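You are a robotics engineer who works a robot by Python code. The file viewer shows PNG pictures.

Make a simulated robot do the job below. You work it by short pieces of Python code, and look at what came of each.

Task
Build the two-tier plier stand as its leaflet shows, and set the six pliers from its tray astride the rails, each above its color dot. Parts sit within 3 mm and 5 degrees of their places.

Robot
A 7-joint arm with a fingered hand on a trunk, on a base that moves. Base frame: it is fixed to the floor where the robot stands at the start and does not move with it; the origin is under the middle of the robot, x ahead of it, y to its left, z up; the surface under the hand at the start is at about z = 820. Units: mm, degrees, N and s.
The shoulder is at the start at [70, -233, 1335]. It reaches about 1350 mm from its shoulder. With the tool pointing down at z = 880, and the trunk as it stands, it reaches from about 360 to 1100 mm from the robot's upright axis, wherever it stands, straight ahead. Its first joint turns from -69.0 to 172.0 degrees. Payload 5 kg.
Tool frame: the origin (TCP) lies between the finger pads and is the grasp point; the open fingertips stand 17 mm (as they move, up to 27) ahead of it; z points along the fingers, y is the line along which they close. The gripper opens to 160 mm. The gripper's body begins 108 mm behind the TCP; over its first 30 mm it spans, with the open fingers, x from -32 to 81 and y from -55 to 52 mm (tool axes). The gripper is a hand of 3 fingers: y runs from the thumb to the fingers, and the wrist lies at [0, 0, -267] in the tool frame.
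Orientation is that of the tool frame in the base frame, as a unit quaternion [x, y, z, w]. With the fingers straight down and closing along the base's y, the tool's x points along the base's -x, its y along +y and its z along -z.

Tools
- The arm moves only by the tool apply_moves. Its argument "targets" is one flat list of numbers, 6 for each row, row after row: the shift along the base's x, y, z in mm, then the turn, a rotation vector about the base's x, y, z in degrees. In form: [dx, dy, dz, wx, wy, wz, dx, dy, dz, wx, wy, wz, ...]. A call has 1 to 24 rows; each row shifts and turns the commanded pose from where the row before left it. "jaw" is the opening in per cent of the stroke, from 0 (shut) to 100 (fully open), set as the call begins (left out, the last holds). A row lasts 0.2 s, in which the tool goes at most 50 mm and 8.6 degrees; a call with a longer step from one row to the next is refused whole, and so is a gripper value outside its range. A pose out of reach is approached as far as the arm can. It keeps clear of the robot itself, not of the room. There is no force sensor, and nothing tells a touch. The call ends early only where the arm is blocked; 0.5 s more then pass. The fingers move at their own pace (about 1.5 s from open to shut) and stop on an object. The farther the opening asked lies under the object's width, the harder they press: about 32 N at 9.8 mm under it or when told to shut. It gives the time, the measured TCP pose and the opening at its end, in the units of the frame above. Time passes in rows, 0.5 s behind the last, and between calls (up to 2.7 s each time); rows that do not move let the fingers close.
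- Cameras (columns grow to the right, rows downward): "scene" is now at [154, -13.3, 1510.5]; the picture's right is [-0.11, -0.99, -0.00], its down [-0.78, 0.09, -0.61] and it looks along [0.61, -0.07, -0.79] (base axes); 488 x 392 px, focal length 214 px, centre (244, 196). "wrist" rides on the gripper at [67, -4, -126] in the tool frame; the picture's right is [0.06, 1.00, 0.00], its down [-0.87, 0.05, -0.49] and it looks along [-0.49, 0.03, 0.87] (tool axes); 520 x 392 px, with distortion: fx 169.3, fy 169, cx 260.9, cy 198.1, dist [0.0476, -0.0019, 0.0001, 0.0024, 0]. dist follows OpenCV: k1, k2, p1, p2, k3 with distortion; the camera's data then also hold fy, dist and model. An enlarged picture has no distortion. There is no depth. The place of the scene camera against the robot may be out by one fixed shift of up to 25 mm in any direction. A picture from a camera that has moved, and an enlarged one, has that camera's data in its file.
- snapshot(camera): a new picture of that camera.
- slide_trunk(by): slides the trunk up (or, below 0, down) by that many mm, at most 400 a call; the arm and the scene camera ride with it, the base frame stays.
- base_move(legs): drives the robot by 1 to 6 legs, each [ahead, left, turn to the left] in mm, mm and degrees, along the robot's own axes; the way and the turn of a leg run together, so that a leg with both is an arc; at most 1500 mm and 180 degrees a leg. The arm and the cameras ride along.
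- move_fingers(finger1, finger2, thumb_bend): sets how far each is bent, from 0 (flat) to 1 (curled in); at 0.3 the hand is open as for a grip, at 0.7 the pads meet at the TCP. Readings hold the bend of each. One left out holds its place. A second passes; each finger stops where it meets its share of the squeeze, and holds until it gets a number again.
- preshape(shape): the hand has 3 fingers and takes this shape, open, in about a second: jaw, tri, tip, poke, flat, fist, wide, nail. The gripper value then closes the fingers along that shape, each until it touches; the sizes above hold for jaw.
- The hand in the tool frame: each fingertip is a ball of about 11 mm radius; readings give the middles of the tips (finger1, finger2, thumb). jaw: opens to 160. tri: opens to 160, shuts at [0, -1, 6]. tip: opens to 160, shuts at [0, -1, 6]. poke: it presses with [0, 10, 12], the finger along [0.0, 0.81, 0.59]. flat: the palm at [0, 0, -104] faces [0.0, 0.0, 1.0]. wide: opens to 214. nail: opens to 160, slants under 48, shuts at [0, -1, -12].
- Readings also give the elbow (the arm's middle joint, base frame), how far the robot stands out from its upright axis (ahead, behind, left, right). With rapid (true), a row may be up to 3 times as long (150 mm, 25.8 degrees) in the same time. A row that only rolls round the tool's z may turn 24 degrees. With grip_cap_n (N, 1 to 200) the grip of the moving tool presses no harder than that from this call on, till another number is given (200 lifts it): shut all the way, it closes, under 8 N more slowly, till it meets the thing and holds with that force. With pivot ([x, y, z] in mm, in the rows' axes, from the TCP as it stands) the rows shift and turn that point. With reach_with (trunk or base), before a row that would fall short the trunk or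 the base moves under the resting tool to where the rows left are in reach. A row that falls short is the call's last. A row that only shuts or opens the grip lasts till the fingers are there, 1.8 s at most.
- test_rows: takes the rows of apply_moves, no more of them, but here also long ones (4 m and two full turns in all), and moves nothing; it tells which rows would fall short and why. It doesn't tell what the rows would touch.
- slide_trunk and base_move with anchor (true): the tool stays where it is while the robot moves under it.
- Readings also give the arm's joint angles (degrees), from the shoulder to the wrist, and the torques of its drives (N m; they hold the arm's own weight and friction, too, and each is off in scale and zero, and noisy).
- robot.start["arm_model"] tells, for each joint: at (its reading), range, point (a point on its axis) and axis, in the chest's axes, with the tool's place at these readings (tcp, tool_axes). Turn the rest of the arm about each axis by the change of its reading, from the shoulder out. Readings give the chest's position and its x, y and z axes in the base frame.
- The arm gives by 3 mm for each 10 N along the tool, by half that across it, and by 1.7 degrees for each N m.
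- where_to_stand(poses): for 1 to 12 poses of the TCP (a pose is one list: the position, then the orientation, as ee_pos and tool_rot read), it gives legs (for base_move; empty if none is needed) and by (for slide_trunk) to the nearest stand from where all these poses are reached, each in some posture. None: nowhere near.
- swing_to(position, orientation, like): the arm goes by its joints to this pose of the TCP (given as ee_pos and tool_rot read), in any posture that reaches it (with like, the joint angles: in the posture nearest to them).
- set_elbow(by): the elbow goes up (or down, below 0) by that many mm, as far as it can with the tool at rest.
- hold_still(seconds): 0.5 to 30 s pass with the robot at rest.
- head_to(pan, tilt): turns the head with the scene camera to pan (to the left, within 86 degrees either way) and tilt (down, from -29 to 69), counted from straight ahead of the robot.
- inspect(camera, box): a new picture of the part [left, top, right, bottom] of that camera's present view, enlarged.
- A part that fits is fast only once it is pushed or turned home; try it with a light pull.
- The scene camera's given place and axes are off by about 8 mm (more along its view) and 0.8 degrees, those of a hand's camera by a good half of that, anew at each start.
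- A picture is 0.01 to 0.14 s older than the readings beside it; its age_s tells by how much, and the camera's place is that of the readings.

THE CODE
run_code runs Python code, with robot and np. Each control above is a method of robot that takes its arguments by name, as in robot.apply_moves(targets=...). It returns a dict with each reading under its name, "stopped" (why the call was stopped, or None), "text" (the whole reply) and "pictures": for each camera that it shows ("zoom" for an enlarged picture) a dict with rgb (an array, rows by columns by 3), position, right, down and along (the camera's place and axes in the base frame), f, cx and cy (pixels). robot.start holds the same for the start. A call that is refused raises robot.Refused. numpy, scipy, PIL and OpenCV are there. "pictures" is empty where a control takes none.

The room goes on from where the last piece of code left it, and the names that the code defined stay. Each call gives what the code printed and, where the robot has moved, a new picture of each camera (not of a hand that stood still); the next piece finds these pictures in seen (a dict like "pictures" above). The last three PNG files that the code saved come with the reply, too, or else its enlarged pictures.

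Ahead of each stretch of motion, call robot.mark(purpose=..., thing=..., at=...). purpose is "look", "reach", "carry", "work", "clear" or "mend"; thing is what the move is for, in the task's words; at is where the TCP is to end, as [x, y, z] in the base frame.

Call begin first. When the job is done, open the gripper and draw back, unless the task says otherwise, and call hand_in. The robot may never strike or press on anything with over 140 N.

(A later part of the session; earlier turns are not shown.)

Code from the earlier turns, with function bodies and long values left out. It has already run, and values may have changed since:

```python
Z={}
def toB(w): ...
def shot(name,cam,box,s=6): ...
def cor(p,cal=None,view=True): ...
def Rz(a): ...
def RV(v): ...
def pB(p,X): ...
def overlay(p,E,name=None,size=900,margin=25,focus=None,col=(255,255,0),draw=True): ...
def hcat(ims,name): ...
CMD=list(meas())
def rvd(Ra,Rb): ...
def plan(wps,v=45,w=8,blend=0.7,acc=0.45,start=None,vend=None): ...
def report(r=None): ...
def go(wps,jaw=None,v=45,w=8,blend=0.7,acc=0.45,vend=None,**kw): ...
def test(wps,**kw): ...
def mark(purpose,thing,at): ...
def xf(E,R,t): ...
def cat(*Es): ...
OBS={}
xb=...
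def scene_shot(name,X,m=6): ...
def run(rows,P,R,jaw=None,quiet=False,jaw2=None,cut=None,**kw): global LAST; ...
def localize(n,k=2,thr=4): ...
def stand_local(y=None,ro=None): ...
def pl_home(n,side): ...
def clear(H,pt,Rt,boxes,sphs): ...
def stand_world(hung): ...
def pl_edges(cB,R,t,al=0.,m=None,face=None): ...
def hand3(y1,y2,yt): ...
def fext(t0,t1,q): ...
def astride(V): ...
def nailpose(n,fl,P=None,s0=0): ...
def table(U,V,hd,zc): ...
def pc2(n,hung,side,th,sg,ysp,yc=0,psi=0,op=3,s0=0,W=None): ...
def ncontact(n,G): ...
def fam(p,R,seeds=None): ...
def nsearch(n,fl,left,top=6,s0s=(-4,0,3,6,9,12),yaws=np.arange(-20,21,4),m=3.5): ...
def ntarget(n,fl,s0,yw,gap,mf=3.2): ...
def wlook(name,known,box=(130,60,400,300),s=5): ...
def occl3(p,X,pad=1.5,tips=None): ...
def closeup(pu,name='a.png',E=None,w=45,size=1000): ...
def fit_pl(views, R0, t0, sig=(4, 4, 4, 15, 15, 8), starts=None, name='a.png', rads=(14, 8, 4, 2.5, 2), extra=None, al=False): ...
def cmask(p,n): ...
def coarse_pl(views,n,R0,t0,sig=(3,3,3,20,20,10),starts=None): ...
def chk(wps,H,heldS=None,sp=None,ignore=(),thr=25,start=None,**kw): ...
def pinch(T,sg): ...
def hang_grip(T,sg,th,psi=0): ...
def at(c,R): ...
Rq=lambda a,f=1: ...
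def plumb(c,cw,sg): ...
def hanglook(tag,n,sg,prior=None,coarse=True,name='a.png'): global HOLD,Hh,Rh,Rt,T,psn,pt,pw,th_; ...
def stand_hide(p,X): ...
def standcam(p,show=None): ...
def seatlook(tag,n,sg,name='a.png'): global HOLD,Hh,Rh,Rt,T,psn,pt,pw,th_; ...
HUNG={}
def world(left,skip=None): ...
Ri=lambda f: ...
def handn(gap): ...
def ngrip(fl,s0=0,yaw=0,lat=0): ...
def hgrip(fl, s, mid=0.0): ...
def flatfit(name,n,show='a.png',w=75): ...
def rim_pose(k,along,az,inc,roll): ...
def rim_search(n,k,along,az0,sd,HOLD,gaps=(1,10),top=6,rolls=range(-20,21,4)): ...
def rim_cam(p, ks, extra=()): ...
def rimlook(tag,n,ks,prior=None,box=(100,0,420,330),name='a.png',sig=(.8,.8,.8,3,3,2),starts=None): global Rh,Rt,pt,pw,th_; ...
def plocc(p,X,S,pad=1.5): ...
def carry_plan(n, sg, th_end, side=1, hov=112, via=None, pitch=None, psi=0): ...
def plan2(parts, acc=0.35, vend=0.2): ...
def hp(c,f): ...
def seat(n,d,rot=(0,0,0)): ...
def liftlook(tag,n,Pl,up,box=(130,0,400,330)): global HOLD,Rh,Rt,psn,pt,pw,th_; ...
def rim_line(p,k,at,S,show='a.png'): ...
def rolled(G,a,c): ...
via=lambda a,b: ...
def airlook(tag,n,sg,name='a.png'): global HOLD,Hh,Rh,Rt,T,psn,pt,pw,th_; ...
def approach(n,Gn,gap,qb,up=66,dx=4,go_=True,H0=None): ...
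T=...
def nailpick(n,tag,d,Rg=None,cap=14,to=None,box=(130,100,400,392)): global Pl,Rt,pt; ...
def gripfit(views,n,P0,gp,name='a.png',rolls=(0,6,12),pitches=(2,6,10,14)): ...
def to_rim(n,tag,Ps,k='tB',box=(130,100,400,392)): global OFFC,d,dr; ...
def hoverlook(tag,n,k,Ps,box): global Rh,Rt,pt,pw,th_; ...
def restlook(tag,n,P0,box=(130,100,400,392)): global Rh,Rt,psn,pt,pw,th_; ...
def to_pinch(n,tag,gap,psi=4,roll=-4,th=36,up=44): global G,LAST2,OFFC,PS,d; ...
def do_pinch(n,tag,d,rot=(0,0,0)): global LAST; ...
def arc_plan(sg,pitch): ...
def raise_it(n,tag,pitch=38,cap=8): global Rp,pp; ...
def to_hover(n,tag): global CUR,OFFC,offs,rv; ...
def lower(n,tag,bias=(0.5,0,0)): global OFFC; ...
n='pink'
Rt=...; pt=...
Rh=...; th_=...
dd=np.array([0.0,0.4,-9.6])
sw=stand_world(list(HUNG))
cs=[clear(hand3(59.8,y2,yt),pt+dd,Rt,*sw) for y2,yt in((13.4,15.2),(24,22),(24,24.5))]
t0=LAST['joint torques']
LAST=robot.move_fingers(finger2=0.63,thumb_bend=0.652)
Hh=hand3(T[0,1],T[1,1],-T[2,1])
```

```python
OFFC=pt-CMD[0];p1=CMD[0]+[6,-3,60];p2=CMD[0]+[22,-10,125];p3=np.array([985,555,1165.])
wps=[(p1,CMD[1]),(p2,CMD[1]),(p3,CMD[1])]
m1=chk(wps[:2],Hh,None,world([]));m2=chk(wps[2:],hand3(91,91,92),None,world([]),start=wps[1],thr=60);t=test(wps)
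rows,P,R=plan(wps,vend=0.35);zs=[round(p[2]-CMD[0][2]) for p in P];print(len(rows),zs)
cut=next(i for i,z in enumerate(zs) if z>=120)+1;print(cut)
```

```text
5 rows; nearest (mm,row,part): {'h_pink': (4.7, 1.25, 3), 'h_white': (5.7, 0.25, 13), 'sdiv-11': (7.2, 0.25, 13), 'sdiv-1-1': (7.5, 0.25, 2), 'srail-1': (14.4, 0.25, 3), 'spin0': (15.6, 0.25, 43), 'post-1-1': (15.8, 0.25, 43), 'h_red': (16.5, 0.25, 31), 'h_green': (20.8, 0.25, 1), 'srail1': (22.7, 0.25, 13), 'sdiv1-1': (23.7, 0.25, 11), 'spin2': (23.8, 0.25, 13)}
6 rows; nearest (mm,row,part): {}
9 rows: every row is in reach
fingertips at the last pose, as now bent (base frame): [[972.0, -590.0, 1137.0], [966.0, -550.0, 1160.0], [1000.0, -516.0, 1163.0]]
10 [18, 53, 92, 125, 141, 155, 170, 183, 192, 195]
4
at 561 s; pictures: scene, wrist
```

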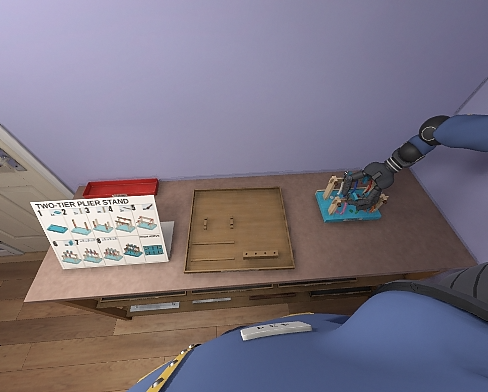

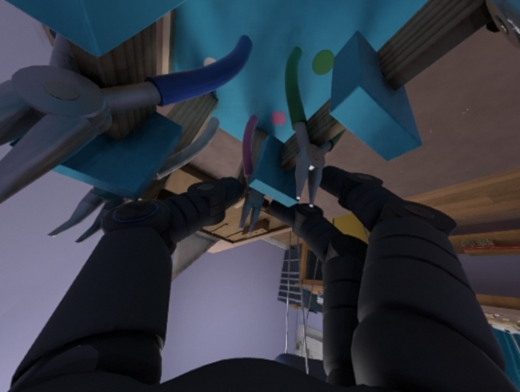

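```python
ps=robot.snapshot(camera='scene')['pictures']['scene']
def rayB(u,v):
    d=np.array(ps['along'])+np.array(ps['right'])*(u-ps['cx'])/ps['f']+np.array(ps['down'])*(v-ps['cy'])/ps['f'];o=np.array(ps['position']);return toB(o),toB(o+d)-toB(o)
for uv in((488,78),(450,120),(415,158)):
    o,d_=rayB(*uv);print(uv,o+d_*(900-o[1])/d_[1])
for uv in((408,168),(478,262)):
    o,d_=rayB(*uv);print('bench corner',o+d_*(819.7-o[2])/d_[2])
print('elbow',toB(np.array(LAST['elbow'])) if 'elbow' in LAST else list(LAST.keys()),'wrist',CMD[0]-267*CMD[1][:,2],list(OBS.keys()))
```

```text
(488, 78) [1295.18  900.   1295.44]
(450, 120) [1292.76  900.   1111.87]
(415, 158) [1286.08  900.    876.74]
bench corner [1273.55  880.78  819.7 ]
bench corner [1297.63  351.49  819.7 ]
elbow [1054.79  279.87 1510.5 ] wrist [ 932.05  637.06 1193.47] ['bench', 'wall', 'wallR', 'leaflet', 'trayfloor', 'tL', 'tR', 'tF', 'tB', 'base', 'strip', 'post-11', 'post11', 'bar1', 'bar2', 'post-1-1', 'post1-1', 'srail-1', 'srail1', 'block', 'spin2', 'spin3', 'spin0', 'spin1', 'sdiv11', 'sdiv-11', 'sdiv1-1', 'sdiv-1-1', 'hold1', 'hold2']
at 561 s; pictures: none, as the robot has not moved
```

```python
p1=CMD[0]+[4,-1.2,60];p2=CMD[0]+[20,-8,128];p3=np.array([945,560,1165.])
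wps=[(p1,CMD[1]),(p2,CMD[1]),(p3,CMD[1])]
m1=chk(wps[:2],Hh,None,world([]));m2=chk(wps[2:],hand3(91,91,92),None,world([]),start=wps[1],thr=60);t=test(wps)
rows,P,R=plan(wps,vend=0.35);zs=[round(p[2]-CMD[0][2]) for p in P];cut=next(i for i,z in enumerate(zs) if z>=120)+1;print(zs,cut)
if m1>4 and m2>30 and 'every row' in t['text']:
    mark('clear','pink pliers',p3);run(rows,P,R,jaw2=100,cut=cut)
```

```text
5 rows; nearest (mm,row,part): {'h_pink': (5.2, 0.25, 3), 'h_white': (5.6, 0.25, 13), 'sdiv-11': (7.3, 0.25, 13), 'sdiv-1-1': (7.4, 0.25, 2), 'srail-1': (14.6, 0.25, 3), 'spin0': (15.5, 0.25, 43), 'post-1-1': (15.8, 0.25, 43), 'h_red': (16.4, 0.25, 31), 'h_green': (20.8, 0.25, 1), 'srail1': (22.7, 0.25, 13), 'spin2': (23.7, 0.25, 13), 'sdiv1-1': (23.7, 0.25, 11)}
6 rows; nearest (mm,row,part): {}
8 rows: every row is in reach
fingertips at the last pose, as now bent (base frame): [[955.0, -554.0, 1137.0], [949.0, -514.0, 1160.0], [983.0, -480.0, 1163.0]]
[18, 55, 94, 129, 148, 165, 181, 191, 195] 4
t 563.8 pos [ 941.12  560.68 1162.1 ] err [-3.88  0.68 -2.9 ] rot err [ 0.25 -0.04  0.3 ] gap 159.9 stopped None 
 q [83.9, 101.5, -91.6, 93.5, -83.9, 33.3, -115.0] tau [10.15, 7.1, 18.21, -0.89, -0.11, 0.73, -0.1] 
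 tips [[15.1, 89.4, 7.3], [-15.3, 90.9, 6.7], [0.5, -91.1, 4.9]] [0.3, 0.3, 0.3]
at 564 s; pictures: scene, wrist
```

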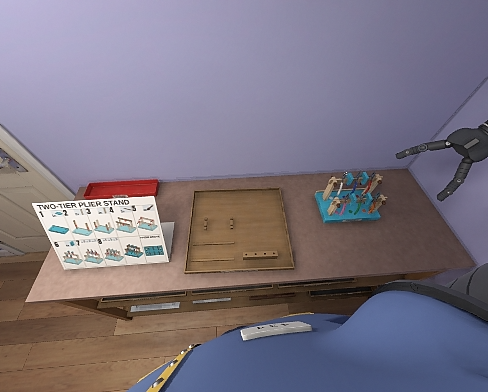

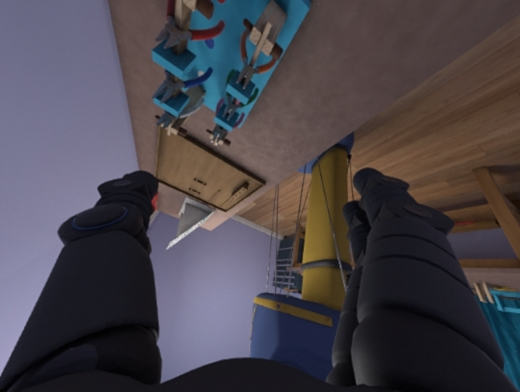

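```python
Z['wF']=shot('wF','wrist',[130,0,330,160],s=5);pw=standcam(cor(Z['wF']))
scene_shot('sF',np.array([[700,560,820],[985,560,820],[985,760,1050],[700,760,1050],[700,560,1010],[985,560,1010]]),m=6);ps0=localize('sF',k=4,thr=6);psn=standcam(ps0)
FIN={}
for m in HUNG:
    R_,t_=fit_pl([pw,psn],*HUNG[m],sig=(1.5,1.5,1.5,3,3,3),starts=[np.zeros(6)]+[np.array([0,0,0,0,q,y]) for q in(-1.5,1.5) for y in(-1.5,1.5)],rads=(8,5,3.5,2.5,2),name=None,extra=stand_hide)
    FIN[m]=(R_,t_);Rd,td=pl_home(m,1);print(m,'from home',(t_-td).round(2),rvd(R_,Rd).round(2))
SL=xf(stand_local(),Rz(xb[3]),xb[:3]);foc=np.array([[715,590,820],[965,590,820],[965,720,1045],[715,720,1045],[715,720,820],[965,720,820]])
from PIL import Image
E=lambda p:cat(*[pl_edges(toB(p['position']),*FIN[m]) for m in FIN])
hcat([overlay(p,E(p),None,850,focus=foc,margin=10) for p in(psn,pw)],'a.png')
Image.fromarray(Z['sF']['rgb']).resize((Z['sF']['rgb'].shape[1]*1,Z['sF']['rgb'].shape[0]*1)).save('b.png')
z=robot.inspect(camera='scene',box=[25,190,175,272])['pictures']['zoom'];Image.fromarray(z['rgb']).save('c.png');print(Z['sF']['rgb'].shape,z['rgb'].shape)
```

```text
standcam wrist (np.float64(484.3314086888629), array([-0.3 ,  0.49, -0.58, -0.25,  0.03,  0.  ]), 784, np.float64(0.30861157214963747))
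localize sF 10 specks [1.31 2.42 0.1 ] [ 0.05 -0.05 -0.01] med px 0.09
standcam scene (np.float64(1601.4852164582865), array([ 0.84,  0.09,  0.51, -0.04,  0.06,  0.01]), 2088, np.float64(0.24390497642066716))
fit [ 0.83 -0.01 -0.7  -0.37 -0.29  0.83] sd [0.12 0.09 0.11 0.75 0.26 0.08] [(154, 0.58), (180, 0.33)] 193
white from home [ 0.93  0.12 -0.81] [ 0.54  0.16 -0.09]
fit [-0.52 -0.05 -0.7   0.26  0.78 -0.73] sd [0.07 0.06 0.08 0.22 0.1  0.06] [(178, 0.38), (176, 0.37)] 225
red from home [-0.73  0.26 -1.42] [ 0.15 -0.03 -0.27]
fit [ 0.01 -0.16  0.1  -0.78  0.17  1.29] sd [0.09 0.07 0.09 0.28 0.12 0.07] [(165, 0.61), (175, 0.34)] 201
blue from home [-1.47  0.23 -0.98] [ 0.08 -0.3  -0.49]
fit [ 0.07  0.02 -0.73  0.46 -0.57  0.5 ] sd [0.09 0.09 0.09 0.17 0.08 0.08] [(195, 0.44), (187, 0.36)] 238
green from home [-0.11  0.04 -1.4 ] [-0.16  0.04  0.22]
fit [-0.38  0.1   0.35  0.88  0.37 -0.09] sd [0.08 0.09 0.1  0.2  0.1  0.08] [(218, 0.46), (188, 0.45)] 239
orange from home [-0.13 -0.15 -0.77] [ 0.58 -0.12  0.3 ]
fit [-0.27 -0.08 -0.35  0.6   0.01 -0.  ] sd [0.11 0.12 0.11 0.24 0.11 0.1 ] [(182, 0.47), (188, 0.13)] 246
pink from home [-0.55  0.14 -1.18] [0.06 0.22 0.35]
(486, 575, 3) (392, 488, 3)
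at 564 s; pictures: a.png, b.png, c.png
```

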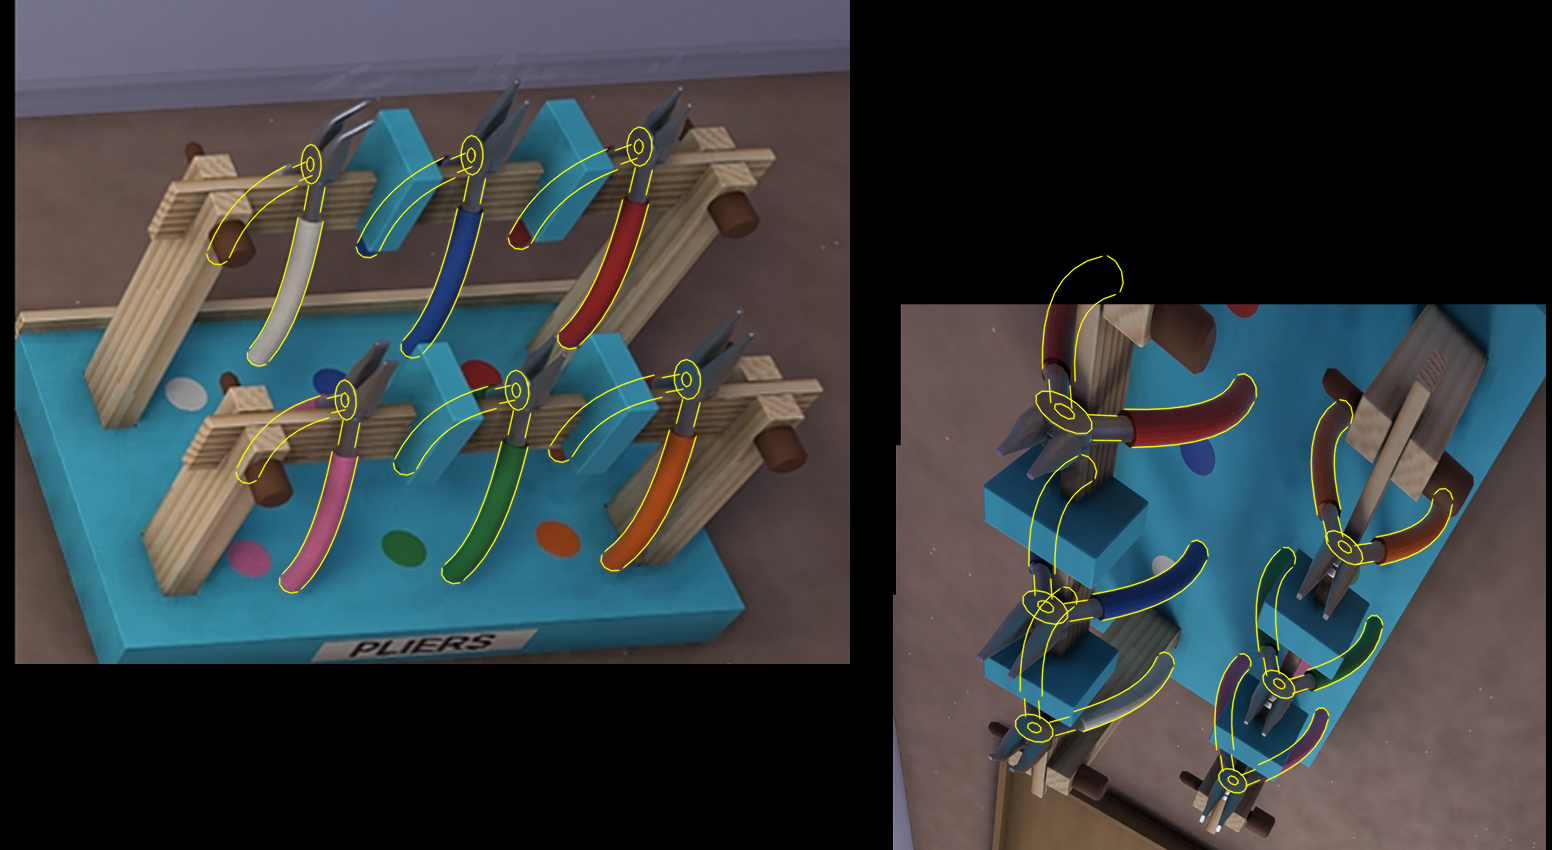

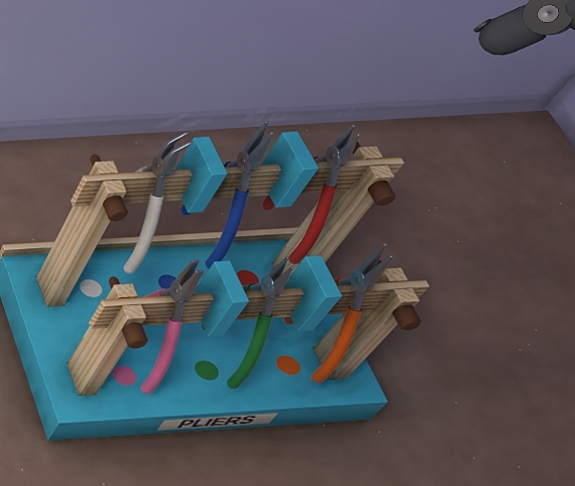

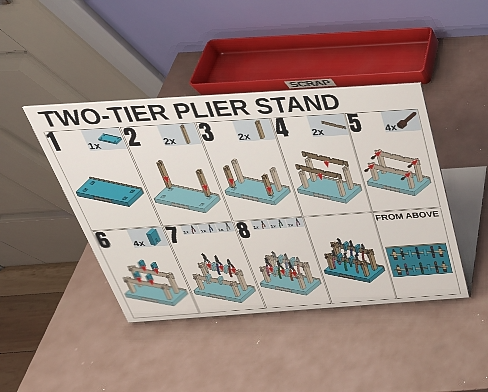

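```python
z=robot.inspect(camera='scene',box=[178,180,302,280])['pictures']['zoom'];Image.fromarray(z['rgb']).resize((976,784)).save('c.png')
def boxE(k):
    c,h,R=OBS[k];V=np.array([[a,b,d] for a in(-1,1) for b in(-1,1) for d in(-1,1)])*h@R.T+c
    return [(V[i],V[j]) for i in range(8) for j in range(i+1,8) if bin(i^j).count('1')==1]
from PIL import ImageDraw
ims=[]
for p in(psn,pw):
    s=2;im=Image.fromarray(p['rgb']).resize((p['rgb'].shape[1]*s,p['rgb'].shape[0]*s),Image.BICUBIC);dr_=ImageDraw.Draw(im)
    for k in OBS:
        if k.startswith(('sdiv','srail','post')):
            for a,b in boxE(k):
                f=(pB(p,np.array([a,b]))+0.5)*s;dr_.line([tuple(f[0]),tuple(f[1])],fill=(255,255,0),width=1)
    ims.append(im)
ims[0].save('a.png');ims[1].save('b.png');print([i.size for i in ims])
```

```text
[(1150, 972), (1962, 1514)]
at 564 s; pictures: c.png, a.png, b.png
```

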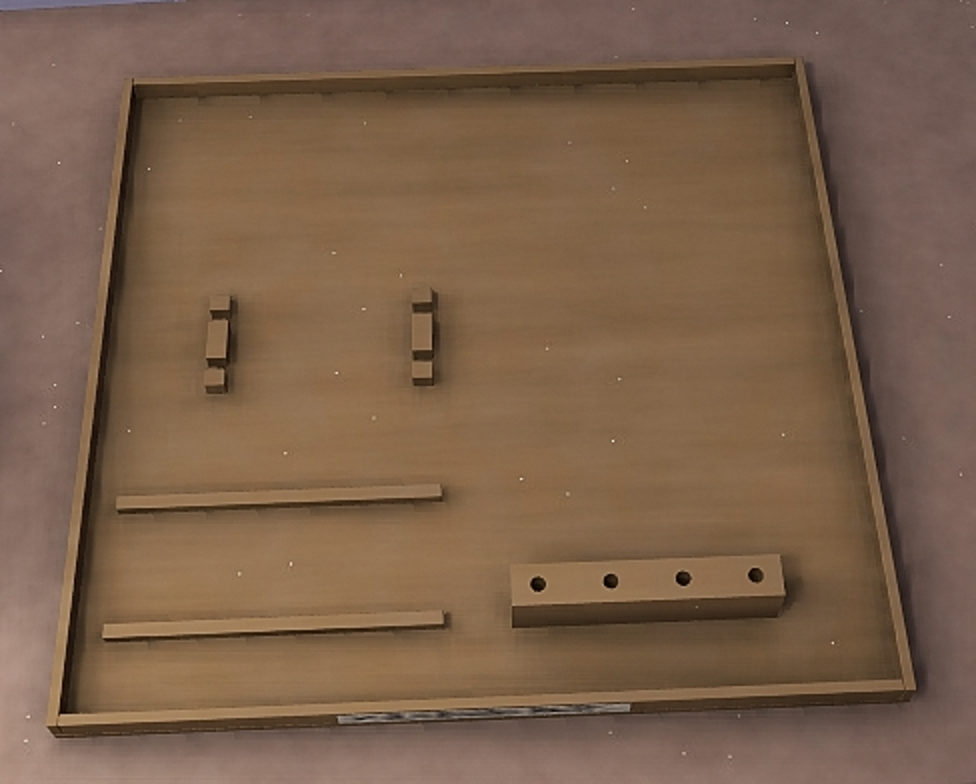

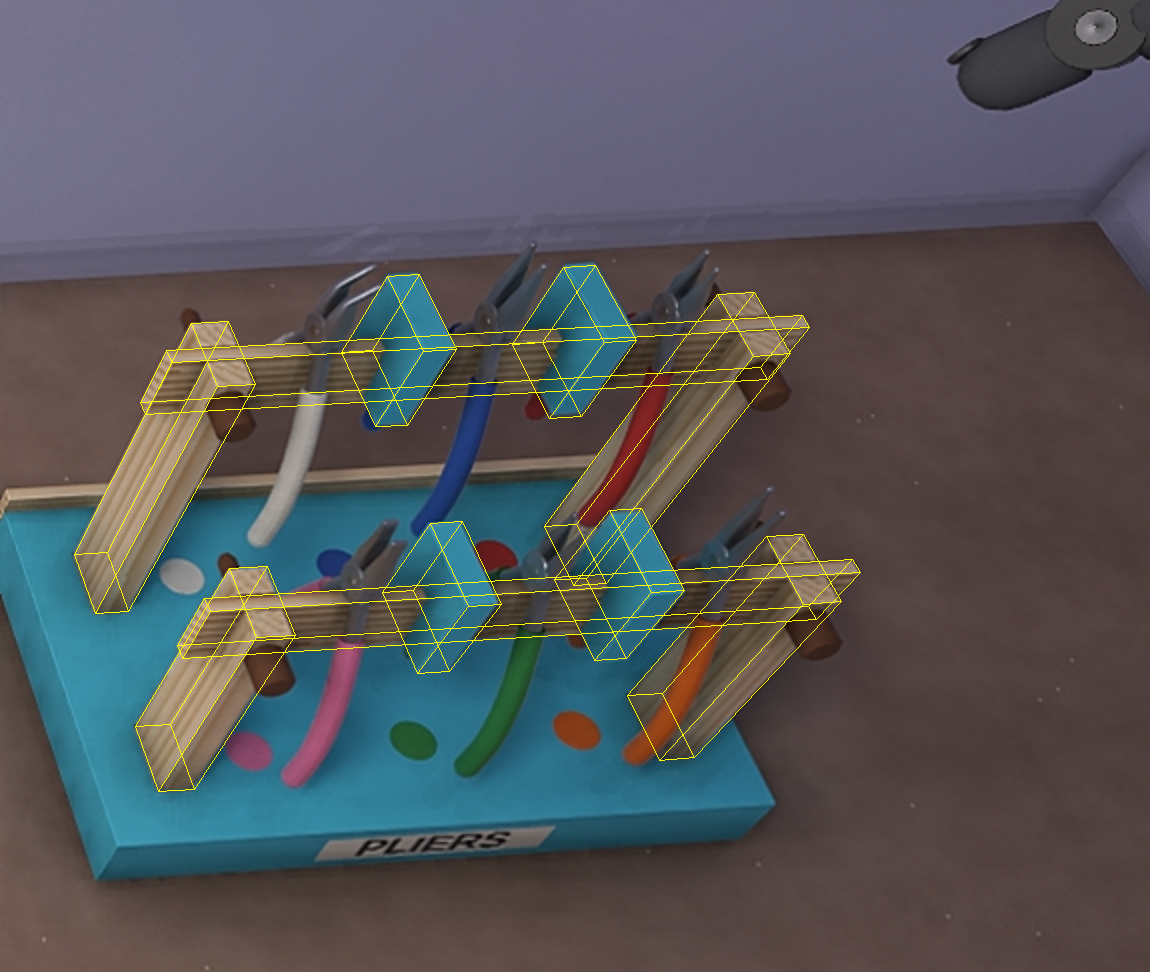

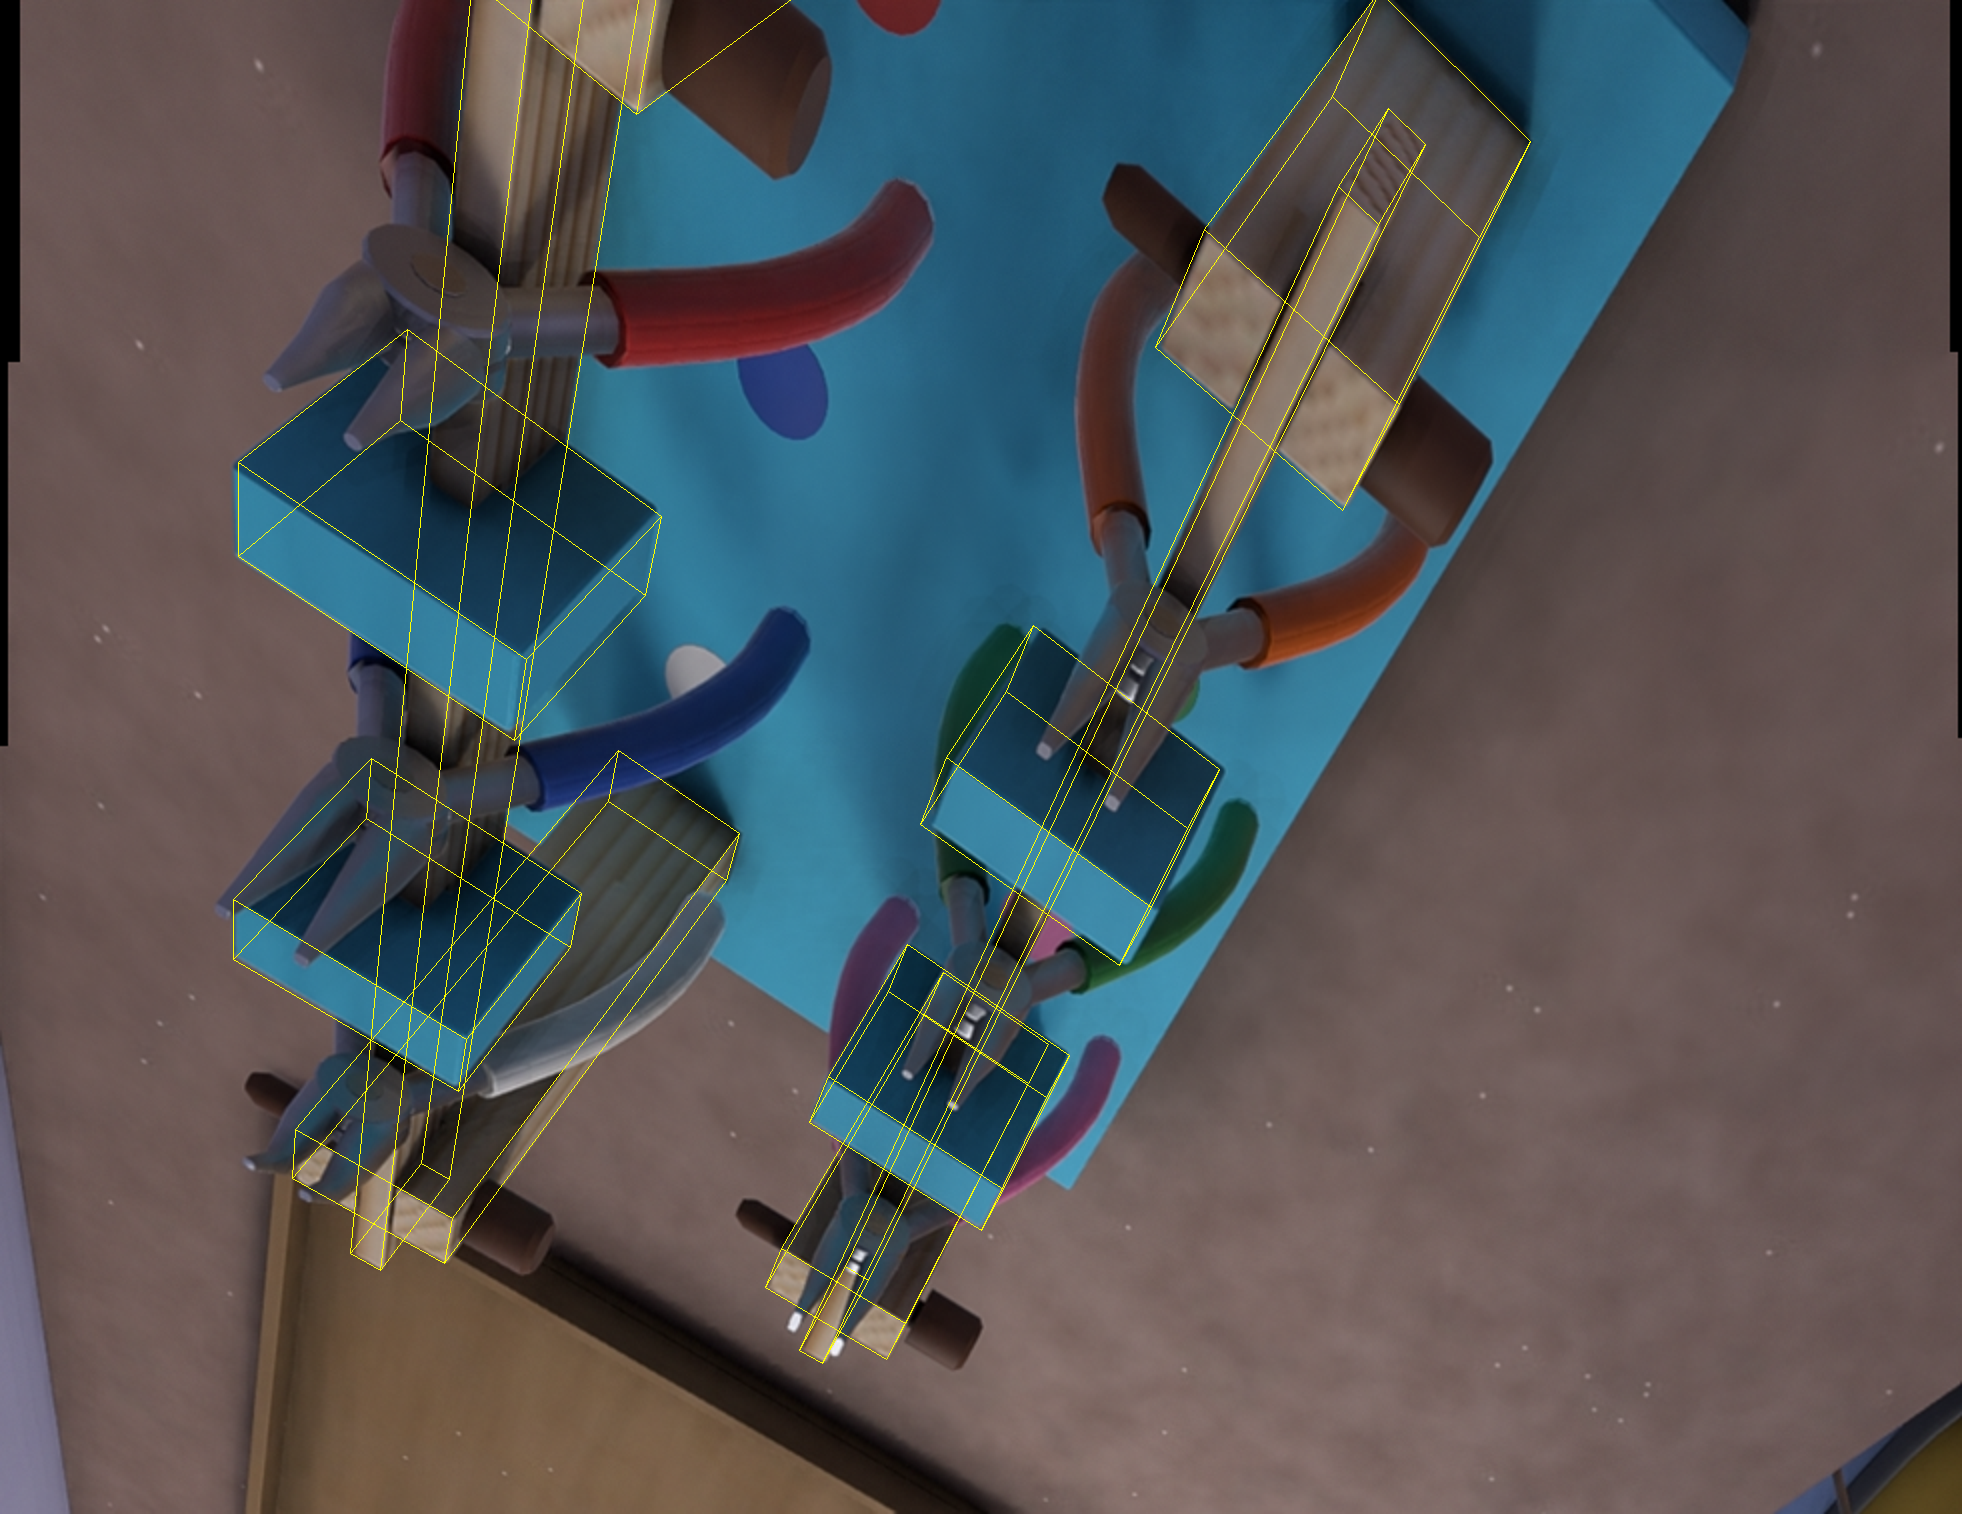

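Request:
hand_in()

```text
Handed in.
```

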